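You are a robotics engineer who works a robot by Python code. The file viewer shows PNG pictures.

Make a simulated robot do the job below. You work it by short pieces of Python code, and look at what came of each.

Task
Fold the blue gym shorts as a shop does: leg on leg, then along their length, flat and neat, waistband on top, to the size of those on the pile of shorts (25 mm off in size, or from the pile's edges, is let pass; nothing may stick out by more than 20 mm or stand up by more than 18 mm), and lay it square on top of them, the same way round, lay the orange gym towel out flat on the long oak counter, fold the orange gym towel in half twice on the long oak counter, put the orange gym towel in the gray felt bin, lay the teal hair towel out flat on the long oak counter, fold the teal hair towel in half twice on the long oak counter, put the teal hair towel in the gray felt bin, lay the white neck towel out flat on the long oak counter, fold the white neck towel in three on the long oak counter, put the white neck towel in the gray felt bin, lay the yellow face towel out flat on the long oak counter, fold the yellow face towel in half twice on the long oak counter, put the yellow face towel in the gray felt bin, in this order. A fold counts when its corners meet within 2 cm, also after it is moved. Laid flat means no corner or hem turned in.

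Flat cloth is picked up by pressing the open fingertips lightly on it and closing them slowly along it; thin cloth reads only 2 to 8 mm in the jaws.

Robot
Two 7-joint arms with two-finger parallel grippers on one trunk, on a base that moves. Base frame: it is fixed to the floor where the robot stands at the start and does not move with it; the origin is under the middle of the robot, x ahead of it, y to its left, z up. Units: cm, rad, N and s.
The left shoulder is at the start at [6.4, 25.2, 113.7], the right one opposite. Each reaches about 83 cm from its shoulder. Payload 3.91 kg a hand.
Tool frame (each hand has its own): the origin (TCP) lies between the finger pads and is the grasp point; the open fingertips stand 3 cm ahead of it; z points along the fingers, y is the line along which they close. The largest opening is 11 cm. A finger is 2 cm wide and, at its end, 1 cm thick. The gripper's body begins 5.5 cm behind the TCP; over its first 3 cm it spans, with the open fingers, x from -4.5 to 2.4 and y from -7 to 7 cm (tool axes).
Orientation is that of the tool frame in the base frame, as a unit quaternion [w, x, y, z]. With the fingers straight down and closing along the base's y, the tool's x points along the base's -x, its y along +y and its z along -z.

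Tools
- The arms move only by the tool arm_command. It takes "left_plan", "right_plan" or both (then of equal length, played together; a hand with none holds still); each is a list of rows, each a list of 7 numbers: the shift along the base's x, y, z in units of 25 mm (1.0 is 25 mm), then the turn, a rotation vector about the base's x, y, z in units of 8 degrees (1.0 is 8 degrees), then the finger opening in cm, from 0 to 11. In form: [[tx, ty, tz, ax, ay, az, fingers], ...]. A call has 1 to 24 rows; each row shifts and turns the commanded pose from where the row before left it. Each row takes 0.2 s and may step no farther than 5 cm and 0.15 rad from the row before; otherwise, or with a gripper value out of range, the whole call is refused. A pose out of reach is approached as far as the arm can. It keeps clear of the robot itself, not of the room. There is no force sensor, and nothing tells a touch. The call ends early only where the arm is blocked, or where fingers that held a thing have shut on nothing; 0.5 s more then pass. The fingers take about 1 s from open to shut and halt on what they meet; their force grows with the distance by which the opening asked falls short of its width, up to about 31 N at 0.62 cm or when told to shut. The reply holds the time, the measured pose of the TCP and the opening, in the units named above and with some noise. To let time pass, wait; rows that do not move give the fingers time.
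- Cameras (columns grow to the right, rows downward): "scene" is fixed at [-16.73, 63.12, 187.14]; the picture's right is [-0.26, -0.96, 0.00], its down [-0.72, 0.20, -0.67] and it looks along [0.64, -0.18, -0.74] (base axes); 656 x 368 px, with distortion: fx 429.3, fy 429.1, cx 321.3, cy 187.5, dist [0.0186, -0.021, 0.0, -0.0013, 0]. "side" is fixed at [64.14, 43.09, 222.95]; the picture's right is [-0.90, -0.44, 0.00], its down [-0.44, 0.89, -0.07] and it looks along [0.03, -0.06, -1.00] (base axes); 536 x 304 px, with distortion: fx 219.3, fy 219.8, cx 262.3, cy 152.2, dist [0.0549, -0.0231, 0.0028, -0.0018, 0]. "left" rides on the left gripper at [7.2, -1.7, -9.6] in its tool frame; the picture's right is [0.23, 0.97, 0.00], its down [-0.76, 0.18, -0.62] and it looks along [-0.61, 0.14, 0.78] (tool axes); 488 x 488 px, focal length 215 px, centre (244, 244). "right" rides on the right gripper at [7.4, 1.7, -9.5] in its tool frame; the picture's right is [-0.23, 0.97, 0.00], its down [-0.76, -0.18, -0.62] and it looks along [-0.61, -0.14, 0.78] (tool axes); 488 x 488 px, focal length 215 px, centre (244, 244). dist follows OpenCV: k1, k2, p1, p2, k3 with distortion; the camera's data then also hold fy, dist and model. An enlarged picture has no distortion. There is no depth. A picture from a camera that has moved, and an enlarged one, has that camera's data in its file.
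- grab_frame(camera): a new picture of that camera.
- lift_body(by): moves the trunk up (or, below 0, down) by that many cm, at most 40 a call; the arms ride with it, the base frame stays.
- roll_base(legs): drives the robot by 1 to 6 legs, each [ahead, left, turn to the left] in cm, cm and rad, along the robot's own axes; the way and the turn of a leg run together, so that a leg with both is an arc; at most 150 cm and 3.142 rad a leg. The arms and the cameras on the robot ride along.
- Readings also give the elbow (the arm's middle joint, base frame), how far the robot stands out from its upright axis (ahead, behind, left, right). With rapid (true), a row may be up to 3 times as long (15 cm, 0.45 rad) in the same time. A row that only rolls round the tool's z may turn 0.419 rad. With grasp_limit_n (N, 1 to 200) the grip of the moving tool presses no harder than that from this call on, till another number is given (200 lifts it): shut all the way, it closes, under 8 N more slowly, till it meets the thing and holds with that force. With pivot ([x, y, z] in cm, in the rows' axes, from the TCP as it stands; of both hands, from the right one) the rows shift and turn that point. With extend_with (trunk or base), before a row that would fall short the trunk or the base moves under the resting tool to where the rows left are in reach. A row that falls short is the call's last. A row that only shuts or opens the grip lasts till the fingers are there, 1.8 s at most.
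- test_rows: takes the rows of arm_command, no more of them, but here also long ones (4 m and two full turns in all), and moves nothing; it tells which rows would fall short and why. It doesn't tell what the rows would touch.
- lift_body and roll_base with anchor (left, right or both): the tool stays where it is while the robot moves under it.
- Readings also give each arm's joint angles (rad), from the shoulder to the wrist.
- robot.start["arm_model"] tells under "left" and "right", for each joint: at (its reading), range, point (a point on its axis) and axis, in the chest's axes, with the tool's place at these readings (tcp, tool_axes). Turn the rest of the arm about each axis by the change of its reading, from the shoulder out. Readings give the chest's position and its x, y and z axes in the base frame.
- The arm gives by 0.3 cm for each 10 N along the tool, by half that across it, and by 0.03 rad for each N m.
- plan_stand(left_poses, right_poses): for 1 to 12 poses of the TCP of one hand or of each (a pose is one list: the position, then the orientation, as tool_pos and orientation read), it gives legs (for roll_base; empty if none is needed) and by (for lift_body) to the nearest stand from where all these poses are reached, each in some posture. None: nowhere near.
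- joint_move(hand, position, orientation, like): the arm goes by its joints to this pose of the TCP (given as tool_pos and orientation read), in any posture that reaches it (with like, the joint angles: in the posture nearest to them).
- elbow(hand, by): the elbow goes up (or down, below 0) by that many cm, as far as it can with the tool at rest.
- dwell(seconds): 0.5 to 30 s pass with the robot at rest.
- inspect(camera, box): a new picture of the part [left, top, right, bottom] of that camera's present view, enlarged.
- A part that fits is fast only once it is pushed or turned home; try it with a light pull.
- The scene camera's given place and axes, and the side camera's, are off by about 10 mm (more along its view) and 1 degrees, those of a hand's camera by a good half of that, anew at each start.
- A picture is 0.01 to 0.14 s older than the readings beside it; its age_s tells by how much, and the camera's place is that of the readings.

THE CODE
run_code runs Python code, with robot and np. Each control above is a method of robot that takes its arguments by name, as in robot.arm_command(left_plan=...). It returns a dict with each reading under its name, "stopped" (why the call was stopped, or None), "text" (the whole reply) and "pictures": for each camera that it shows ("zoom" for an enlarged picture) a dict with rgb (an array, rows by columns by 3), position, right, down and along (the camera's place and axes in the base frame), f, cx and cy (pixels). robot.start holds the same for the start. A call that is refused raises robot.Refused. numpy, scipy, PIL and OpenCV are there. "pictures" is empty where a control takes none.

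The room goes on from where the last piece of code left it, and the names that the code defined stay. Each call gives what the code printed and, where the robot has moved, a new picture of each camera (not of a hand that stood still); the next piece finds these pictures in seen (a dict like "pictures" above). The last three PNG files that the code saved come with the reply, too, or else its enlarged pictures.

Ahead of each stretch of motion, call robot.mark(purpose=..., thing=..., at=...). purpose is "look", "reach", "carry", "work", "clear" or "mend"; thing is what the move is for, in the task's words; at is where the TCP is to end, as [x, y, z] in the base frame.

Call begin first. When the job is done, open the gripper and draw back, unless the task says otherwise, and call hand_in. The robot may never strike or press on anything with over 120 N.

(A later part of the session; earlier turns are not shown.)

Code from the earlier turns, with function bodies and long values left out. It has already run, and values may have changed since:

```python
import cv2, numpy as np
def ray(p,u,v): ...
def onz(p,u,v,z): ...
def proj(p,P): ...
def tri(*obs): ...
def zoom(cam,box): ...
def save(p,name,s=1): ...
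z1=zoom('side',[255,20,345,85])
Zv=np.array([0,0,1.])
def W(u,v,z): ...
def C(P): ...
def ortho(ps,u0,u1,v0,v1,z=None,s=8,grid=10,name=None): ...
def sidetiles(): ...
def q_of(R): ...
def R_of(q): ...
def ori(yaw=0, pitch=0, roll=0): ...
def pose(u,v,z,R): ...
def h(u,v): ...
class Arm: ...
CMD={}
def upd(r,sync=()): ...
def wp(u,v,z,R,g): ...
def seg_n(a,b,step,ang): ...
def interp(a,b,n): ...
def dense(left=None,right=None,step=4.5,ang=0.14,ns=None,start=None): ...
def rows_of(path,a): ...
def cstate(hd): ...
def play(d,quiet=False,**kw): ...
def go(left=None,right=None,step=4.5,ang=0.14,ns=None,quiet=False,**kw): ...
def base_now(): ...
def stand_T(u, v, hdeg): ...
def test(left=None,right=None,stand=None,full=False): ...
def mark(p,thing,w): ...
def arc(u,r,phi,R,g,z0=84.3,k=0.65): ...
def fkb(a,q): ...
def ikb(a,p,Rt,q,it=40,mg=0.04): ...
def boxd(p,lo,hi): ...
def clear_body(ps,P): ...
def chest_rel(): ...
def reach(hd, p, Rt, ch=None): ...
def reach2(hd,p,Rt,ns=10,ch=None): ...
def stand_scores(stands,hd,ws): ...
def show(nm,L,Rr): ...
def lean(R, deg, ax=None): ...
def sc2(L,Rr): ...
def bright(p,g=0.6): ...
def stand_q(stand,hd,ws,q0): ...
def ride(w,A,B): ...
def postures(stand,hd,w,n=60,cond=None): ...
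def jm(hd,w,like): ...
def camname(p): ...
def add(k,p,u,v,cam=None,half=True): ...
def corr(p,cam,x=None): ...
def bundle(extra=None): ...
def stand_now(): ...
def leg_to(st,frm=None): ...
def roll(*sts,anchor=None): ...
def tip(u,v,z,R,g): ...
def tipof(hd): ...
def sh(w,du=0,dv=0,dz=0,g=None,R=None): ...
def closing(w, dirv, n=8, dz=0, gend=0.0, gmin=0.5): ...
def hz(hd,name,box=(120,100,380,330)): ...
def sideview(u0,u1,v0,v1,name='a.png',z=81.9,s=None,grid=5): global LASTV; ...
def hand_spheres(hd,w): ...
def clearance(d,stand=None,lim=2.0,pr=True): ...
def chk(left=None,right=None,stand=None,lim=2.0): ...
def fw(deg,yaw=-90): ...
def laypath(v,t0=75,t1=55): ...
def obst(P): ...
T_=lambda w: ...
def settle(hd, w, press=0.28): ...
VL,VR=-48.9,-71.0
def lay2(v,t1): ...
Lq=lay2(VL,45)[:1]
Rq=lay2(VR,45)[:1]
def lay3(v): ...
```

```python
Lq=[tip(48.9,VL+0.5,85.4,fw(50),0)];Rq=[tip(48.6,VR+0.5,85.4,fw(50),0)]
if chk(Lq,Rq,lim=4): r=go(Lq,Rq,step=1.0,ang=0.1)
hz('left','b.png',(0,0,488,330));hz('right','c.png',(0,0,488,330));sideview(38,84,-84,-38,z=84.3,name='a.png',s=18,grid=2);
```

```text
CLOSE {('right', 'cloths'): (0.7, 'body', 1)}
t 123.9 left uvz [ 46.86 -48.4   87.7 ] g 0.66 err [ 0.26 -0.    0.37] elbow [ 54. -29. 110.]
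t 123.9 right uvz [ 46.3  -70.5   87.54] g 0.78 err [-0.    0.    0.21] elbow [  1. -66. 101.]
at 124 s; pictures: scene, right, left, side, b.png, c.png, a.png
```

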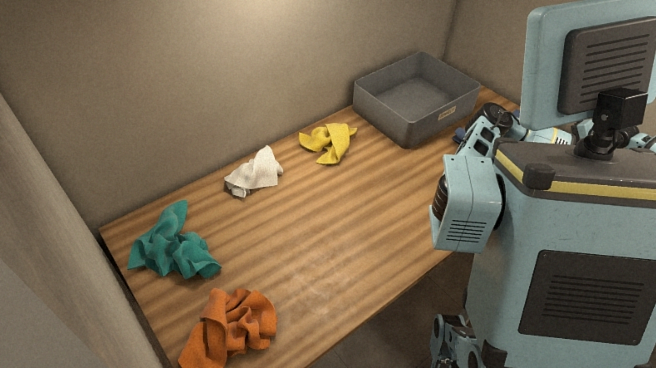

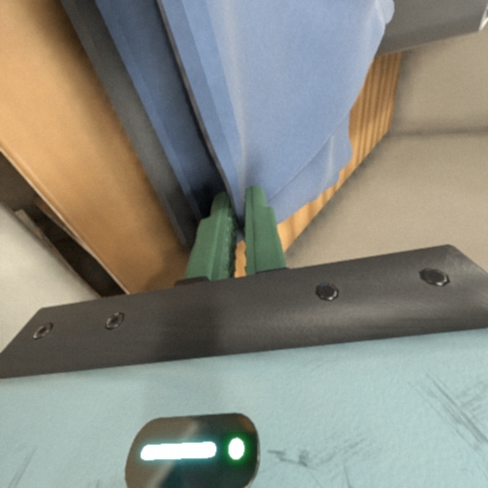

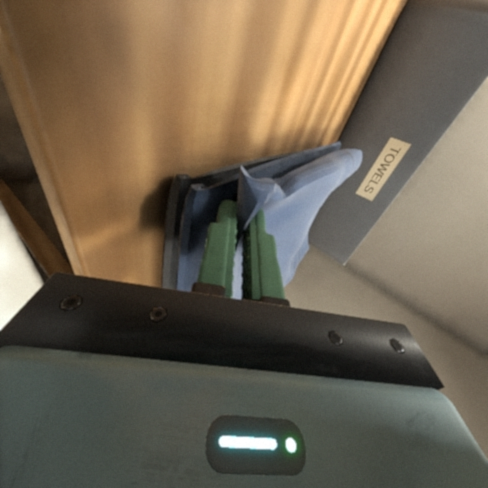

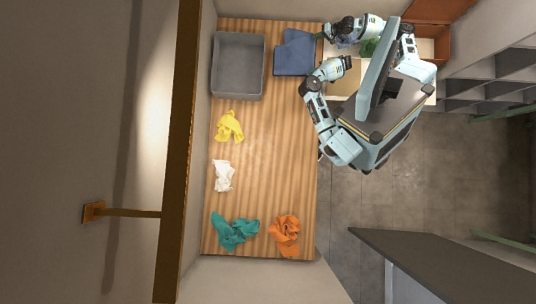

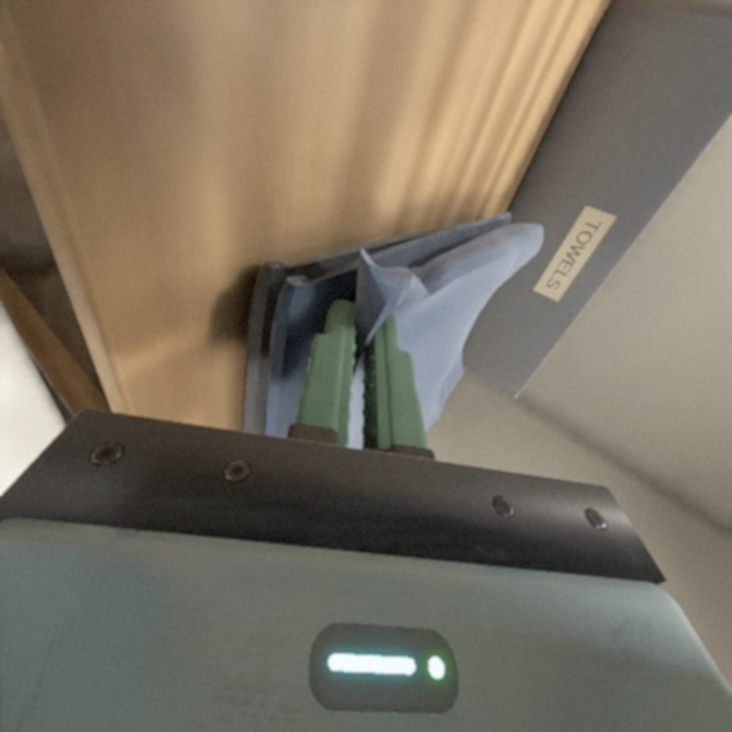

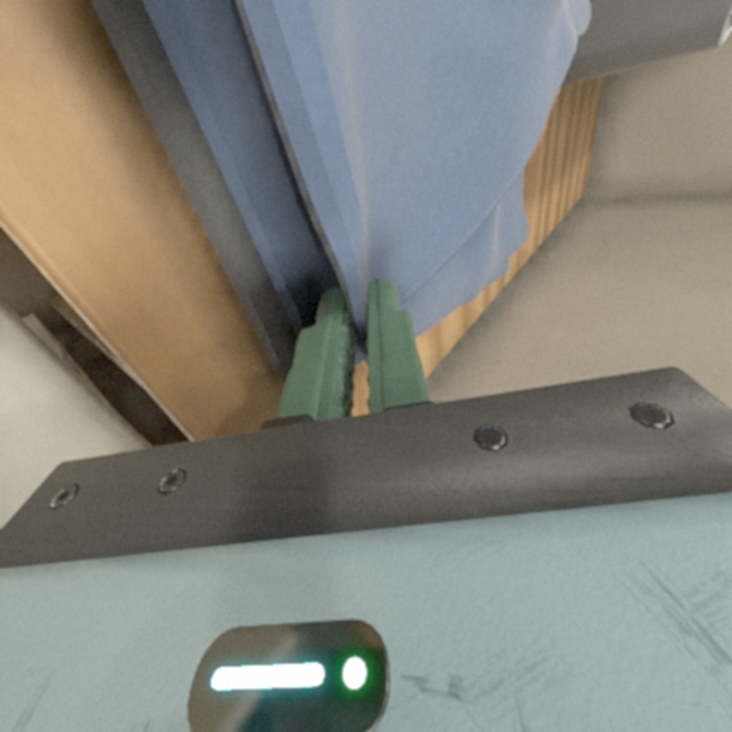

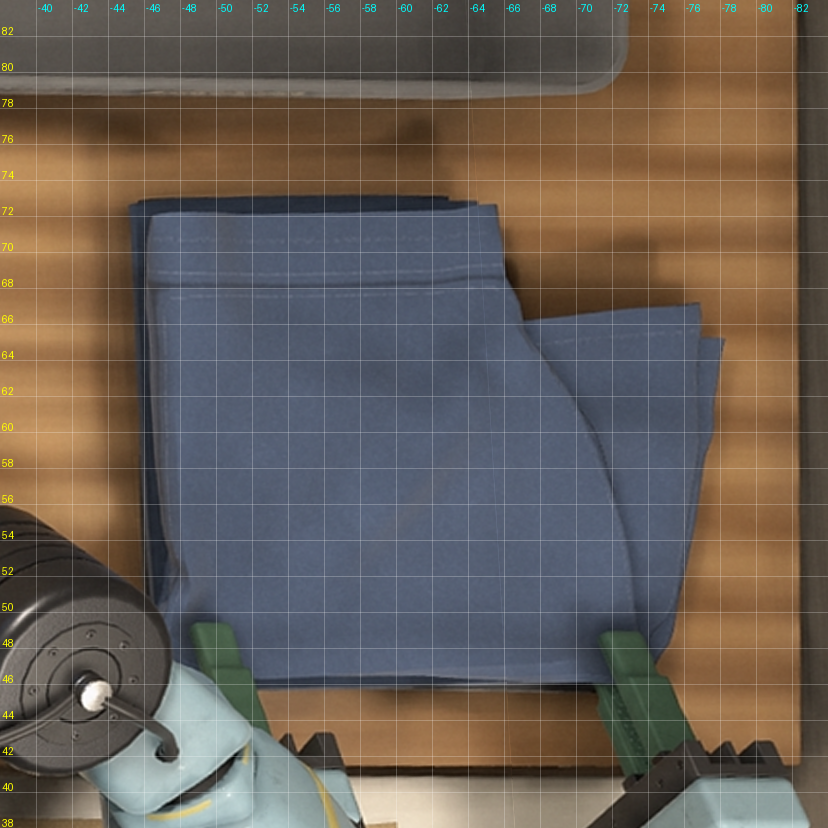

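```python
Lp8=corr(zoom('left',[140,110,380,290]),'left');Rp8=corr(zoom('right',[230,0,420,260]),'right');zs8=corr(zoom('side',[268,22,322,80]),'side')
save(bright(Lp8,.6),'a.png',2);save(bright(Rp8,.6),'b.png',2);save(bright(zs8,.6),'c.png',2)
print(tipof('left'),tipof('right'))
```

```text
[ 49.21 -48.43  85.83] [ 48.61 -70.5   85.62]
at 124 s; pictures: a.png, b.png, c.png
```

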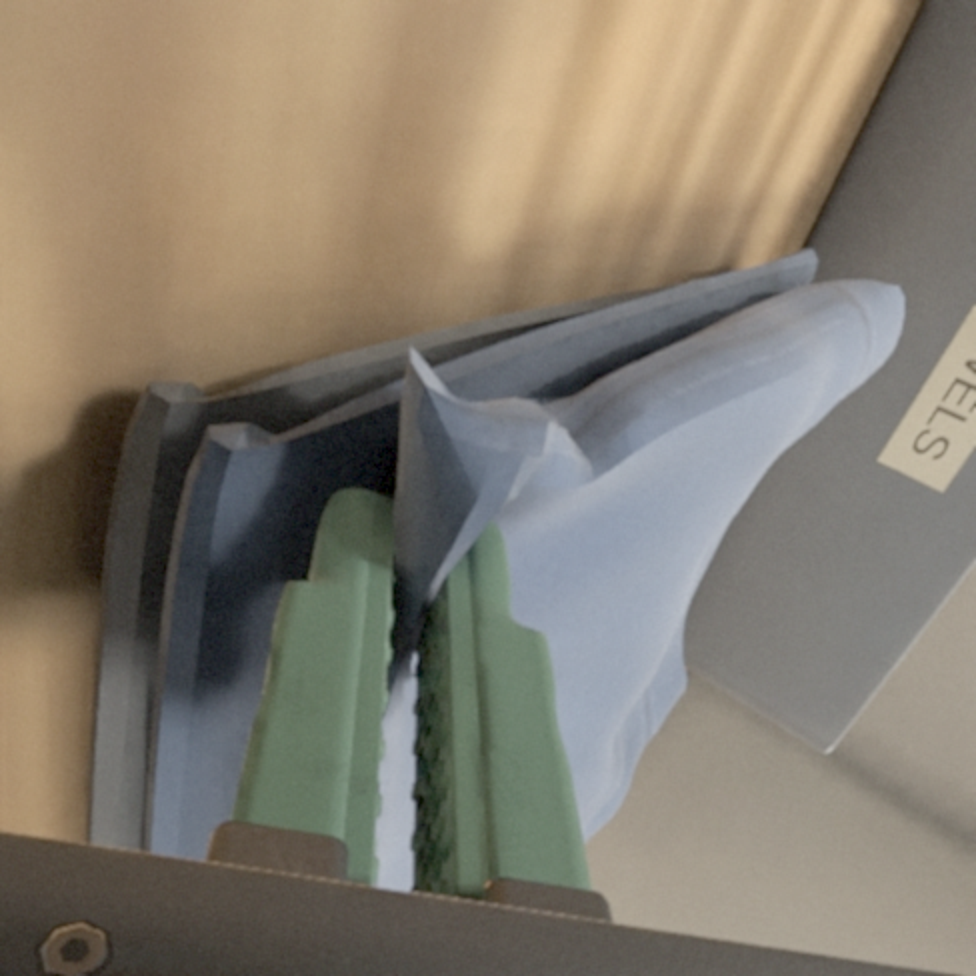

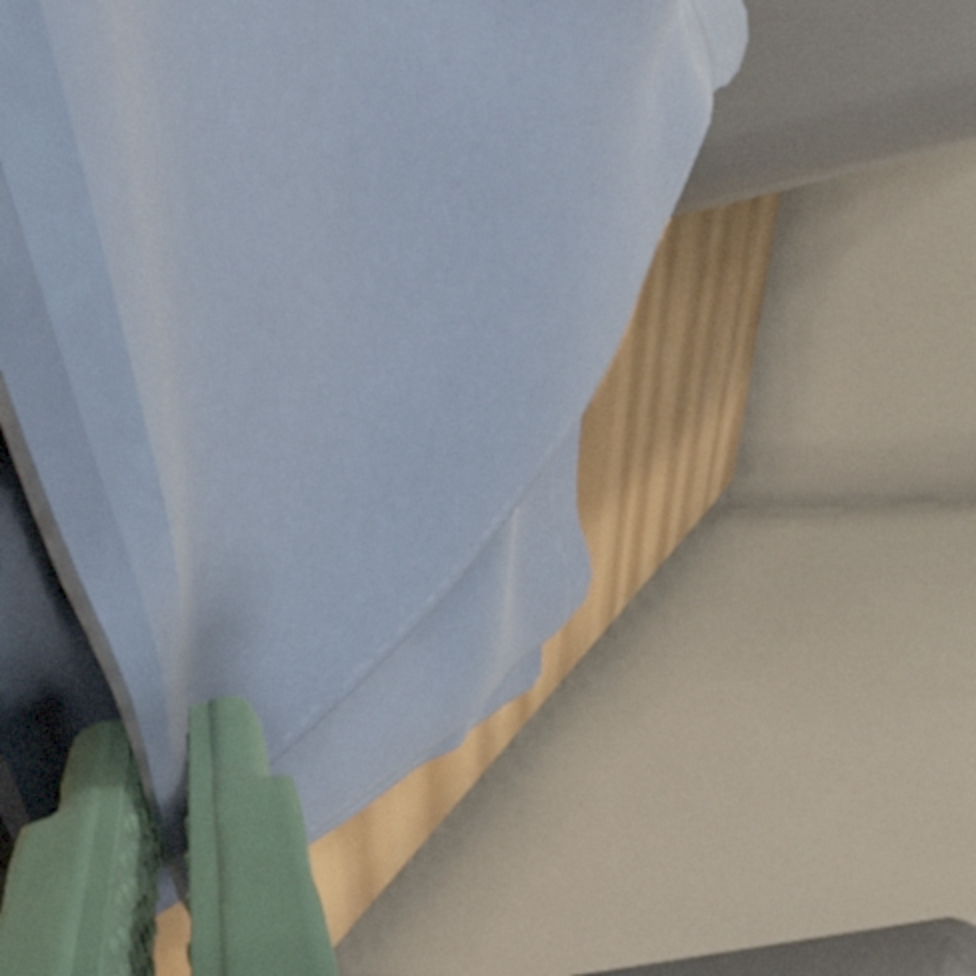

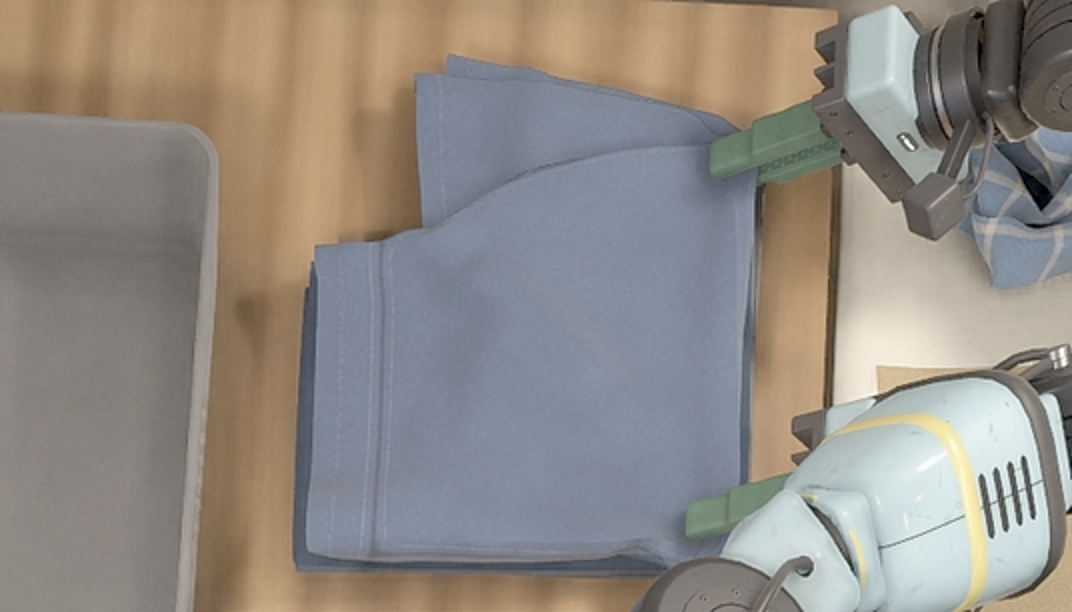

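```python
def T3(*o): 
    X,e=tri(*[(p,*h(u,v)) for p,u,v in o]); return C(X).round(2),e
print('upper hem corner',T3((zs8,415,73),(Rp8,590,590)))
print('lower hem corner',T3((zs8,448,55),(Rp8,540,680)))
print('pile band corner',T3((zs8,294,570),(Lp8,816,255)))
print('band loop',T3((zs8,308,548),(Lp8,903,295)))
z1c=corr(z1,'side')
print('pile near-left top',T3((z1c,668,527),(Lp8,222,440)),'lower',T3((z1c,662,536),(Lp8,155,385)))
print('band right corner',T3((zs8,315,245),(Lp8,686,685)))
for z in(82.5,83,83.5,84): print(z,C(onz(z1c,*h(412,97),z)).round(1),C(onz(z1c,*h(392,118),z)).round(1))
save(np.zeros((8,8,3),np.uint8),'n.png')
```

```text
upper hem corner (array([ 67.37, -74.77,  86.37]), [0.61, 0.61])
lower hem corner (array([ 65.38, -76.77,  85.57]), [0.43, 0.43])
pile band corner (array([ 72.76, -45.5 ,  83.85]), [0.07, 0.07])
band loop (array([ 72.08, -45.52,  87.14]), [0.12, 0.12])
pile near-left top (array([ 46.2 , -46.73,  84.14]), [0.09, 0.09]) lower (array([ 46.26, -46.67,  82.62]), [0.16, 0.16])
band right corner (array([ 72.84, -63.5 ,  87.29]), [0.34, 0.34])
82.5 [ 64.9 -77.2  82.5] [ 66.2 -75.6  82.5]
83 [ 64.9 -76.9  83. ] [ 66.2 -75.3  83. ]
83.5 [ 64.9 -76.6  83.5] [ 66.2 -75.   83.5]
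84 [ 65.  -76.2  84. ] [ 66.3 -74.7  84. ]
at 124 s; pictures: n.png
```

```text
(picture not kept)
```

```python
def opening(w,g,side=1,n=3):
    # open with one finger (side=+1: the +y finger, -1: the -y finger) standing still
    return [[w[0]-side*w[1][:,1]*(max(0,g*i/n-0.7))/2,w[1],g*i/n] for i in range(1,n+1)]
Lq=opening(CMD['left'],2.4,-1,2)[-1:];Rq=opening(CMD['right'],2.4,-1,2)[-1:]
print(C(Lq[0][0]),C(CMD['left'][0]))
Lq+=[tip(45,VL+.5,88.2,fw(45),2.8),tip(48,VL+3,96,fw(15),3)];Rq+=[tip(44.7,VR+.5,88.2,fw(45),2.8),tip(48,VR+3,96,fw(15),3)]
mark('clear','blue gym shorts',Rq[-1])
if chk(Lq,Rq): r=go(Lq,Rq,step=[1,1.2,3],ns=[3,0,0])
hz('left','b.png',(0,0,488,330));hz('right','c.png',(0,0,488,330));sideview(38,84,-84,-38,z=85.8,name='a.png',s=18,grid=2);
```

```text
[ 47.14823614 -48.4         87.97950061] [ 46.60186667 -48.4         87.32836283]
REACH left hand would fall short: row 2 (row 2: the arm would meet the robot's body; short by 2.4 cm and 0.052 rad; another posture of the arm reaches the last pose; with exten
CLOSE {('right', 'cloths'): (1.5, 'body', 0)}
at 124 s; pictures: scene, side, b.png, c.png, a.png
```

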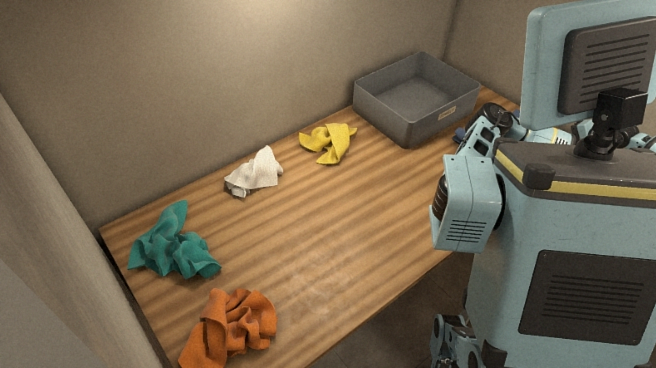

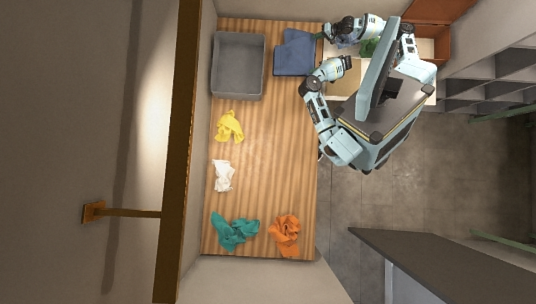

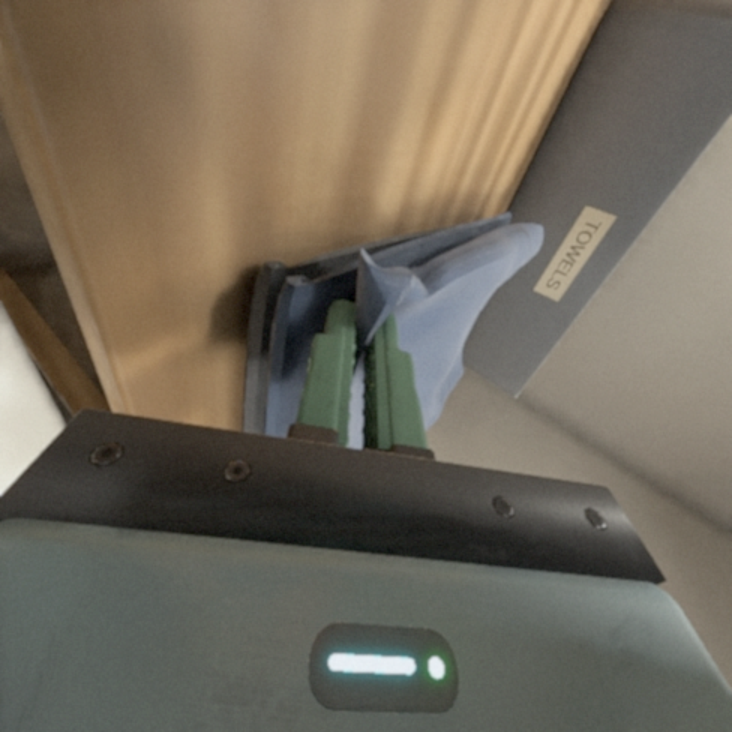

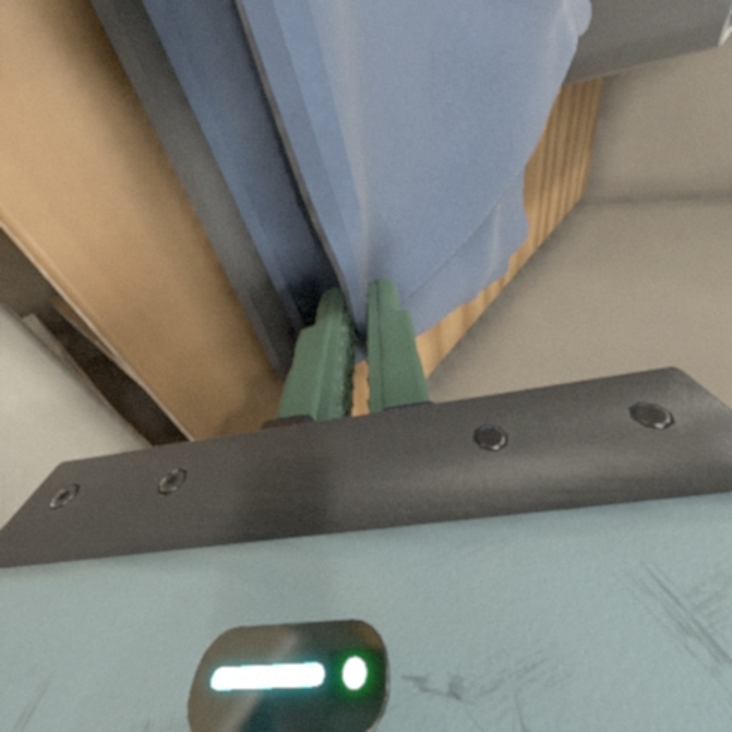

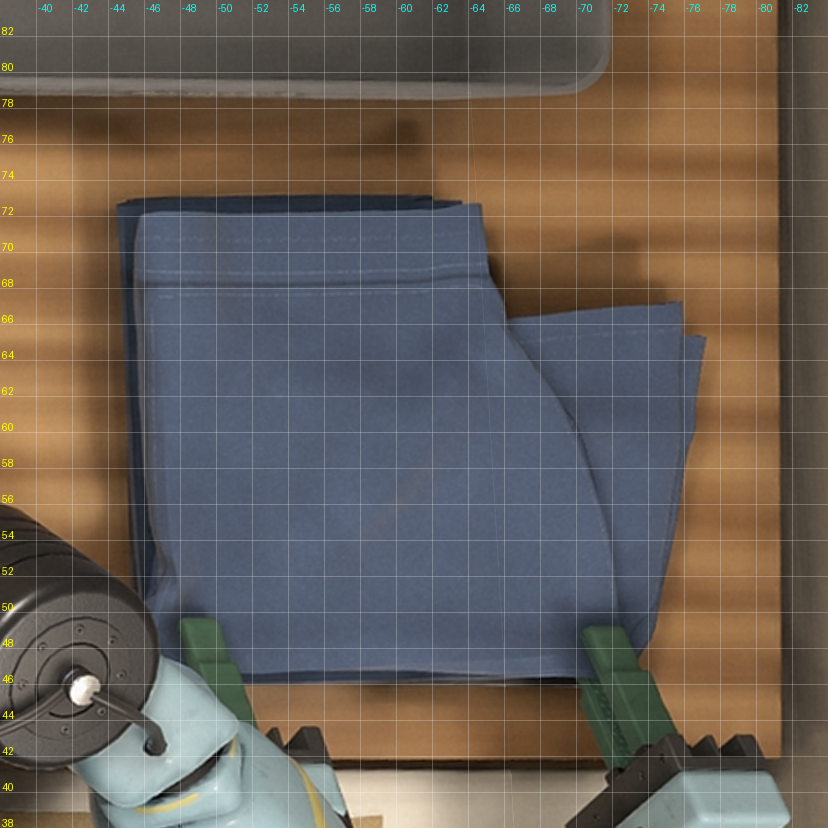

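```python
Lq=opening(CMD['left'],2.4,-1,2)[-1:];Rq=opening(CMD['right'],2.4,-1,2)[-1:]
Lq+=[tip(45.2,VL+.8,88.2,fw(32),2.8),tip(48,VL+3,96,fw(10),3)];Rq+=[tip(44.9,VR+.5,88.2,fw(38),2.8),tip(48,VR+3,96,fw(10),3)]
if chk(Lq,Rq):
    r=go(Lq,Rq,step=[1,1.2,3],ns=[3,0,0])
    hz('left','b.png',(0,0,488,330));hz('right','c.png',(0,0,488,330));sideview(38,84,-84,-38,z=85.8,name='a.png',s=18,grid=2);
```

```text
CLOSE {('right', 'cloths'): (1.5, 'body', 0)}
t 127.3 left uvz [ 47.58 -45.87  98.9 ] g 3.10 err [ 0.1   0.03 -0.05] elbow [ 64. -22. 117.]
t 127.3 right uvz [ 47.41 -68.01  99.05] g 2.98 err [-0.07 -0.01  0.1 ] elbow [ 14. -67. 111.]
at 127 s; pictures: scene, right, left, side, b.png, c.png, a.png
```

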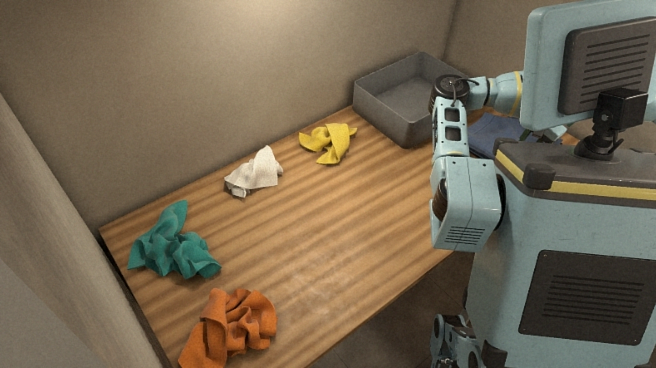

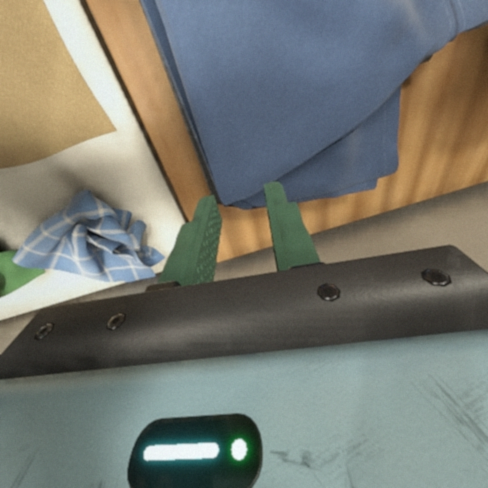

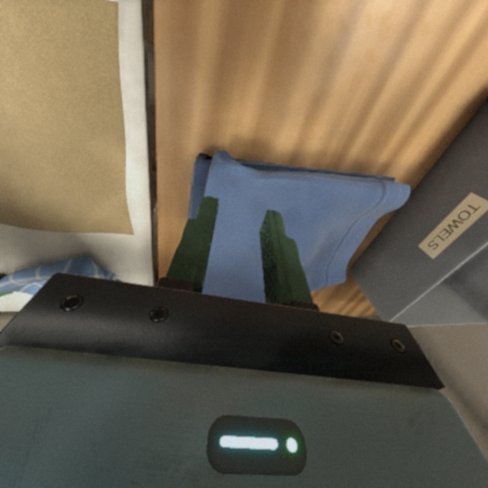

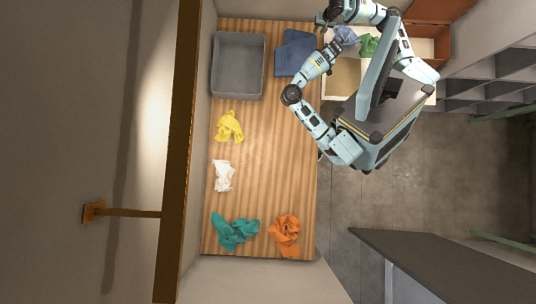

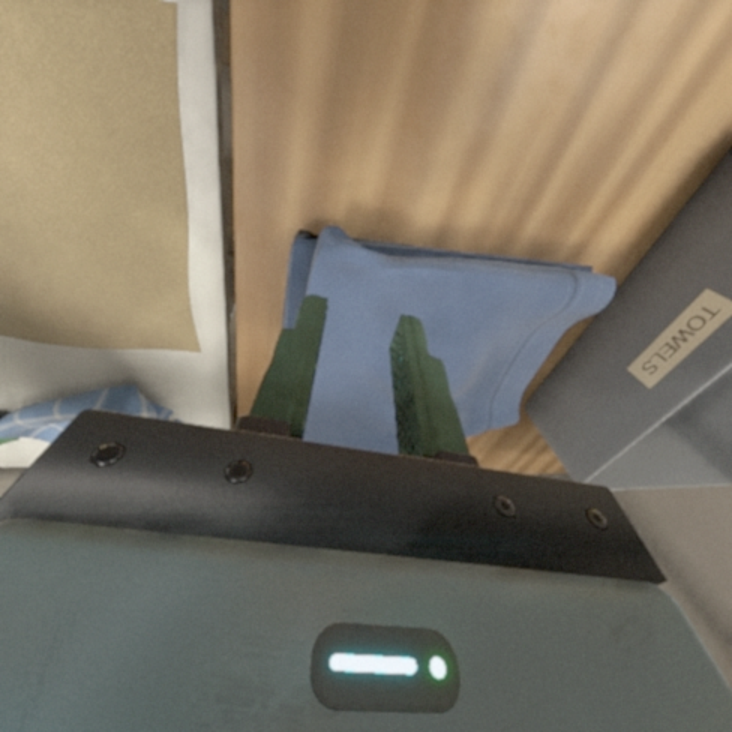

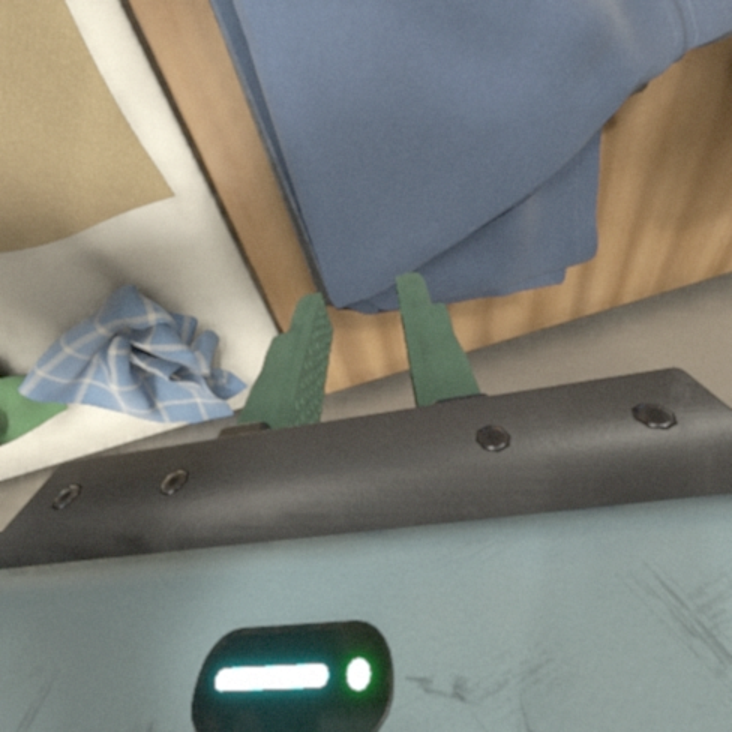

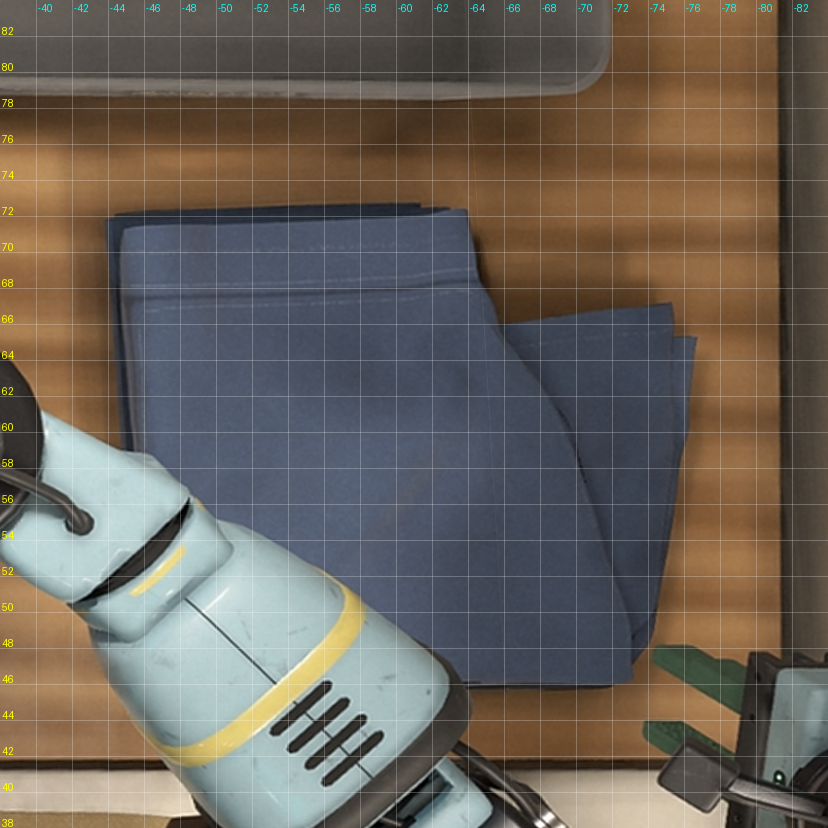

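```python
Lp9=corr(zoom('left',[180,120,430,320]),'left');Rp9=corr(zoom('right',[140,0,488,240]),'right');zs9=corr(zoom('side',[268,22,322,80]),'side');zc9=corr(zoom('scene',[450,100,540,170]),'scene')
save(bright(Lp9,.6),'a.png',2);save(bright(Rp9,.6),'b.png',2)
save(np.vstack([np.pad(bright(zs9,.6),((0,0),(0,120),(0,0))),bright(zc9,.6)]),'c.png',2)
```

```text
at 127 s; pictures: a.png, b.png, c.png
```

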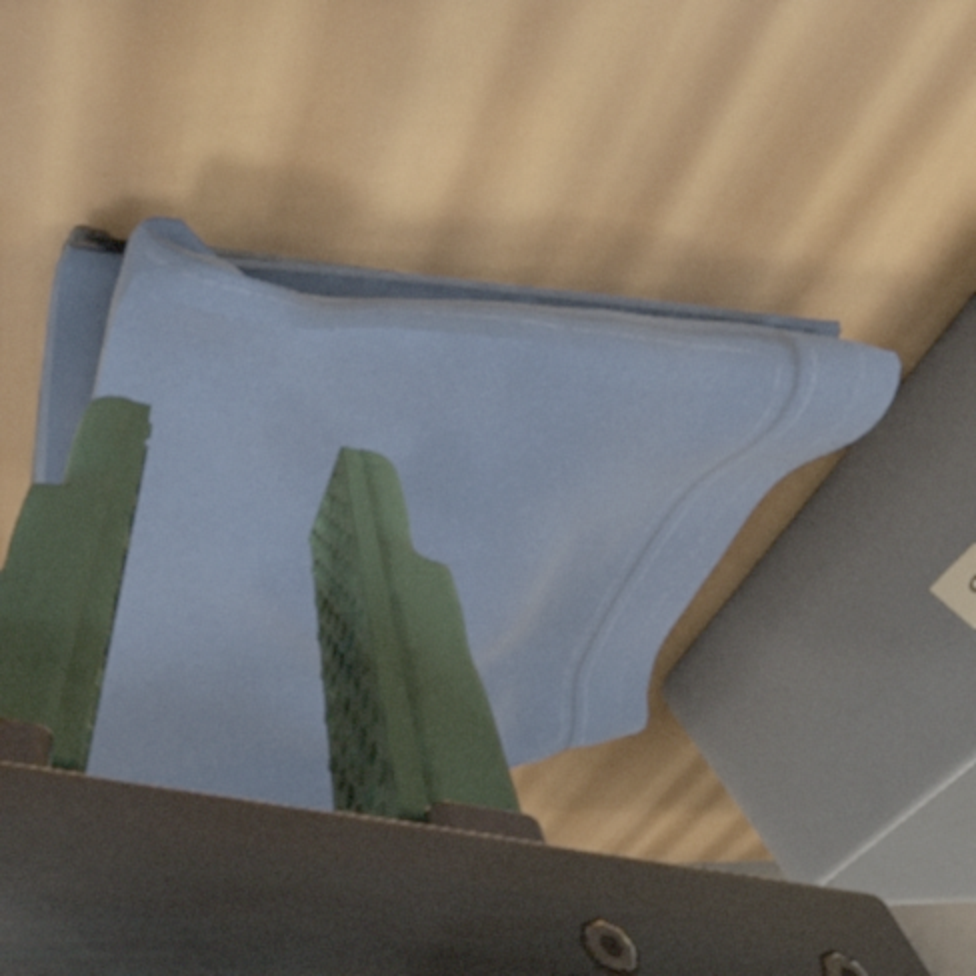

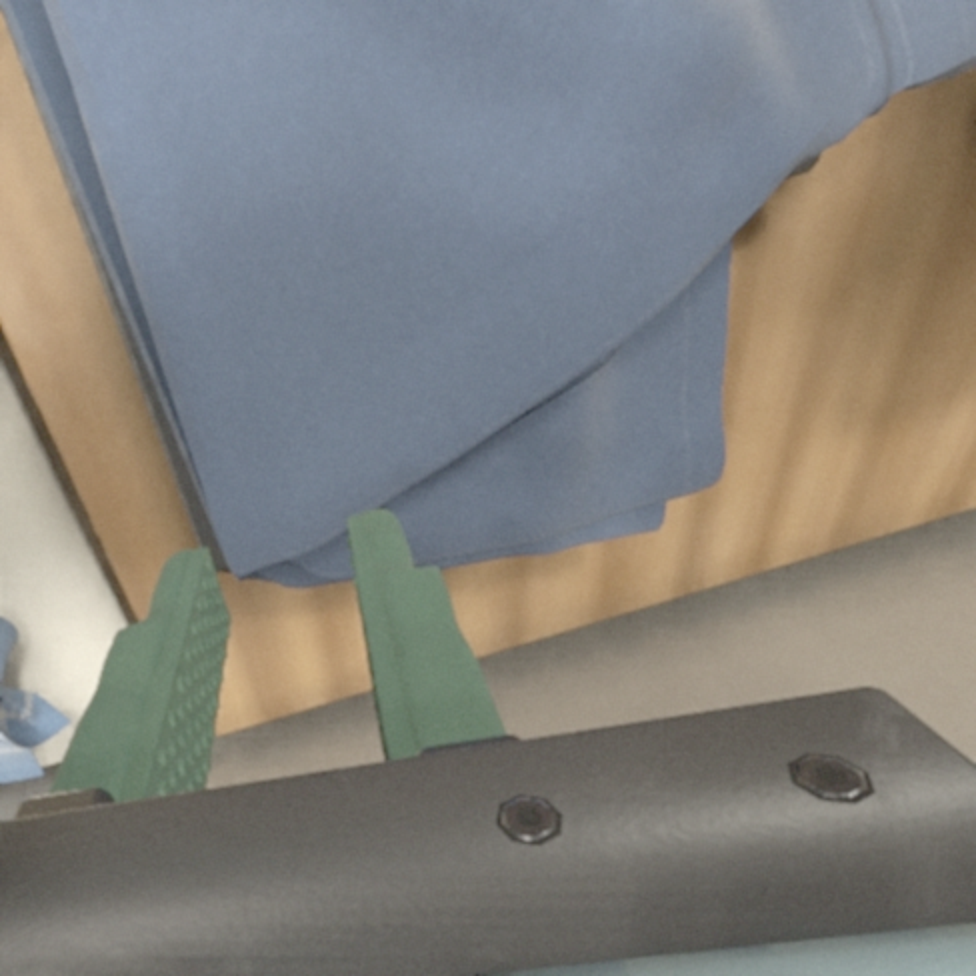

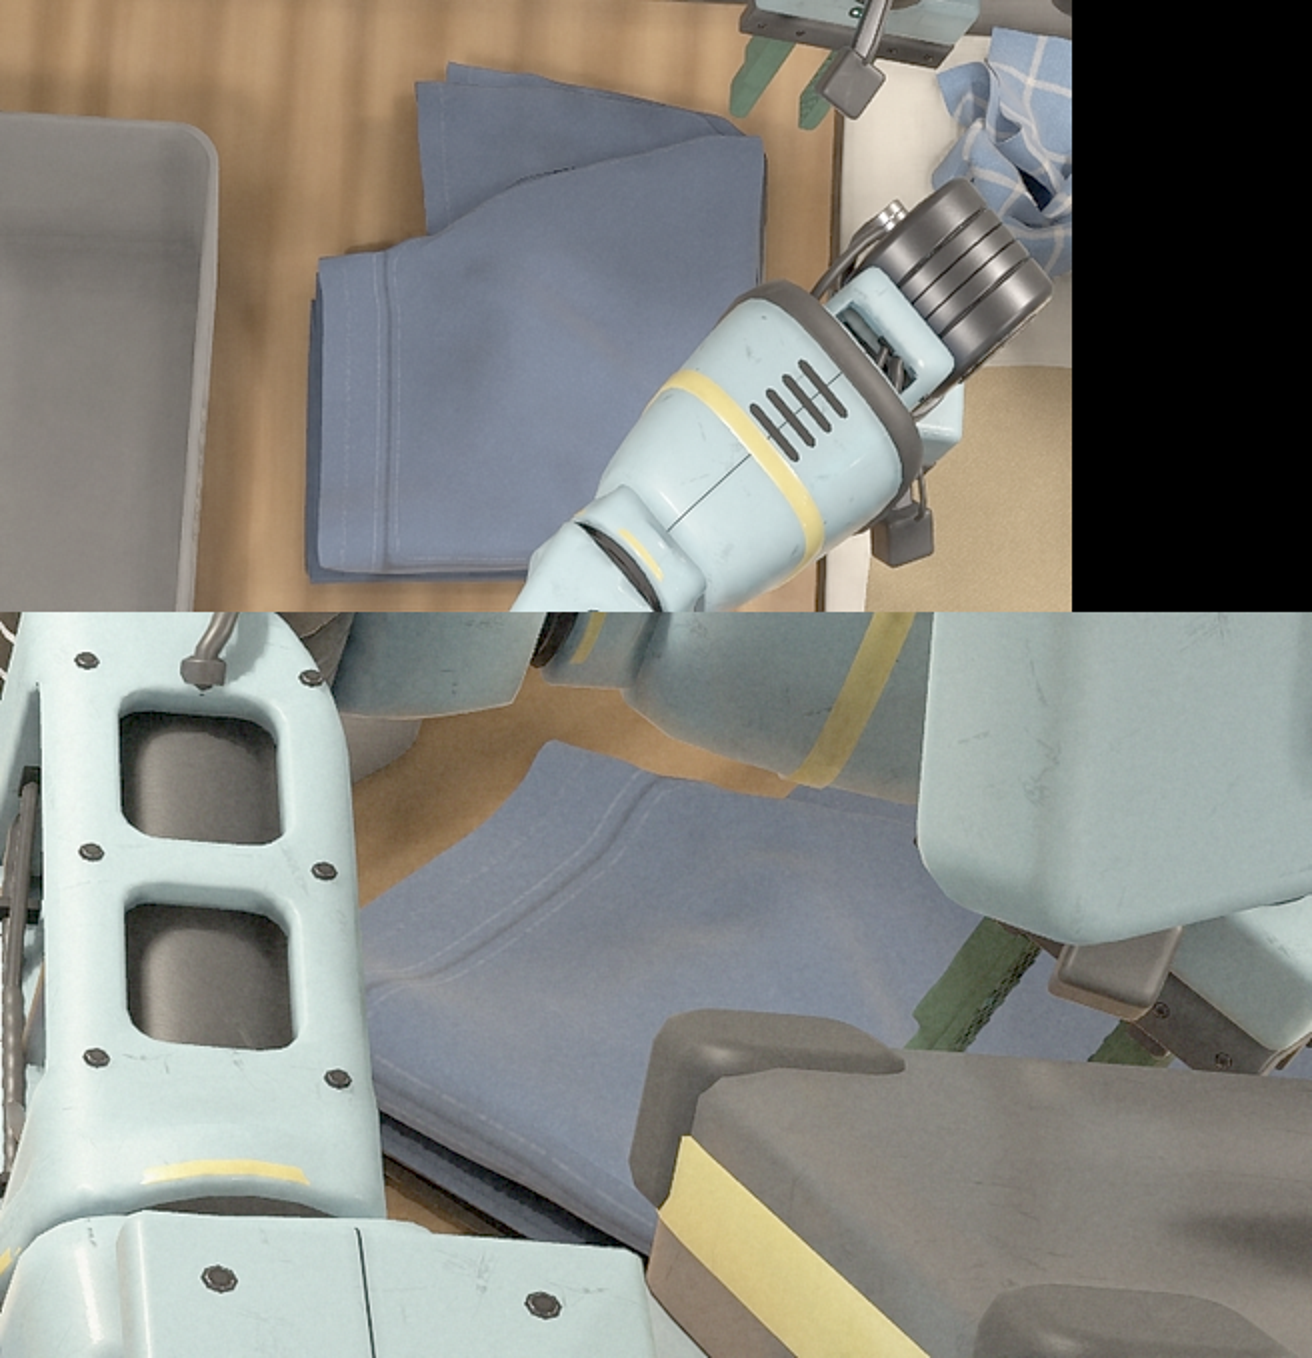

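```python
def onplane(p,u,v,a,b):
    o,d=ray(p,*h(u,v));a=W(*a,0);b=W(*b,0);n=np.cross(b-a,Zv);return C(o+d*((a-o)@n)/(d@n)).round(1)
a=C(onz(zs9,*h(320,560),87))[:2];b=C(onz(zs9,*h(319,258),87))[:2];print(a,b)
for px in[(893,352),(900,375),(885,412),(845,447),(790,475),(750,520),(700,590),(660,650),(647,700),(646,730)]: print('top edge',onplane(Lp9,*px,a,b))
a=C(onz(zs9,*h(384,565),87))[:2];b=C(onz(zs9,*h(384,252),87))[:2];print(a,b)
for px in[(785,335),(798,365),(780,420),(730,460),(680,505),(620,590),(580,665),(572,735)]: print('seam',onplane(Lp9,*px,a,b))
print('pile band corner',T3((zs9,308,581),(Lp9,838,322)))
print('band right corner',T3((zs9,319,258),(Lp9,646,730),(zc9,552,740-612)))
print('fold right corner',T3((zs9,763,137),(Rp9,238,576)))
print('hem',T3((zs9,415,83),(Rp9,722,480)),T3((zs9,448,63),(Rp9,662,528)))
print('seam right',T3((zs9,384,252),(Rp9,888,98),(zc9,655,772-612)))
save(np.zeros((8,8,3),np.uint8),'n.png')
```

```text
[ 71.33887101 -44.76677475] [ 72.40962534 -63.23911105]
top edge [ 71.3 -44.6  86.6]
top edge [ 71.4 -45.1  87.3]
top edge [ 71.4 -46.2  87.7]
top edge [ 71.5 -47.8  87.2]
top edge [ 71.6 -49.8  86. ]
top edge [ 71.8 -52.1  85.7]
top edge [ 72.  -55.8  85.6]
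top edge [ 72.2 -59.3  85.6]
top edge [ 72.3 -61.6  86.5]
top edge [ 72.4 -62.6  87.4]
[ 67.55662618 -44.68722562] [ 68.5666259  -63.83942849]
seam [ 67.6 -44.9  86. ]
seam [ 67.6 -45.4  87.1]
seam [ 67.7 -47.1  87.7]
seam [ 67.8 -49.1  86.8]
seam [ 67.9 -51.6  86. ]
seam [ 68.2 -56.1  85.6]
seam [ 68.4 -60.2  85.8]
seam [ 68.5 -62.9  87.5]
pile band corner (array([ 71.87, -44.88,  83.62]), [0.02, 0.02])
band right corner (array([ 72.39, -62.91,  87.18]), [0.2, 0.23, 0.25])
fold right corner (array([ 46.62, -70.99,  88.81]), [0.18, 0.18])
hem (array([ 67.2 , -74.74,  86.05]), [0.28, 0.28]) (array([ 65.24, -76.58,  85.4 ]), [0.26, 0.26])
seam right (array([ 68.48, -63.2 ,  87.78]), [0.21, 0.23, 0.07])
at 127 s; pictures: n.png
```

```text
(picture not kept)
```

```python
PILE_TOP=83.9
p1=tip(69.5,-46.0,84.2,ori(-88,15),1.4)
Lq=[sh(p1,dz=6,du=-3),sh(p1,dz=4),p1]
mark('work','blue gym shorts',p1)
if chk(Lq):
    r=go(Lq,None,step=[4,3,0.9]);print(tipof('left'))
    hz('left','b.png',(60,60,440,330))
```

```text
t 130.2 left uvz [ 69.69 -45.1   87.99] g 1.37 err [0.22 0.12 0.67] elbow [ 71.  -9. 109.]
[ 69.72 -45.89  84.87]
at 130 s; pictures: scene, left, side, b.png
```

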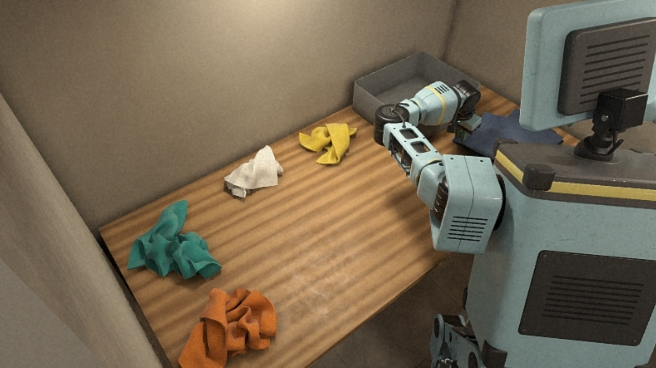

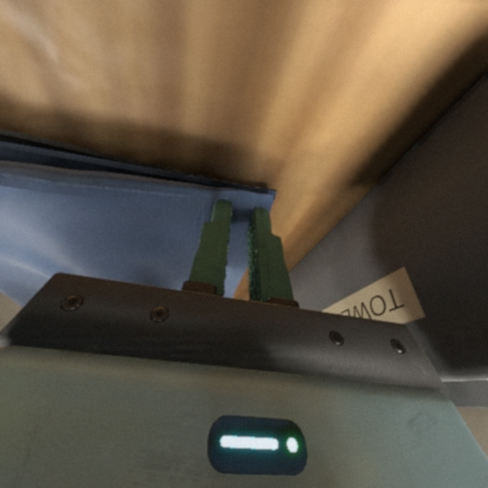

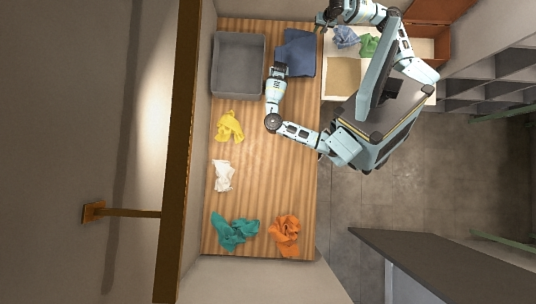

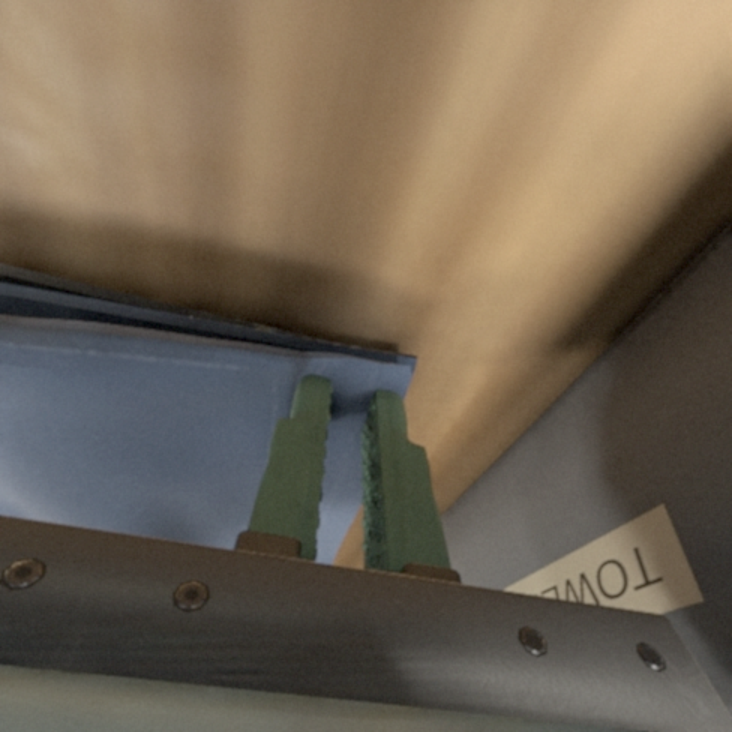

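```python
Lq=[sh(p1,dz=5.5),tip(69.8,-56,91,ori(-88,32),1.4)]
if chk(Lq):
    r=go(Lq,None,step=[1.5,3])
    La=corr(zoom('left',[60,20,440,300]),'left');save(bright(La,.6),'b.png',2)
    zca=corr(zoom('scene',[440,100,540,170]),'scene');save(bright(zca,.6),'c.png',2)
    zsa=corr(zoom('side',[268,22,322,80]),'side');save(bright(zsa,.6),'a.png',2)
```

```text
t 133.0 left uvz [ 69.71 -54.35  94.02] g 1.39 err [-0.04  0.06  0.03] elbow [ 70. -13. 109.]
at 133 s; pictures: scene, left, side, b.png, c.png, a.png
```

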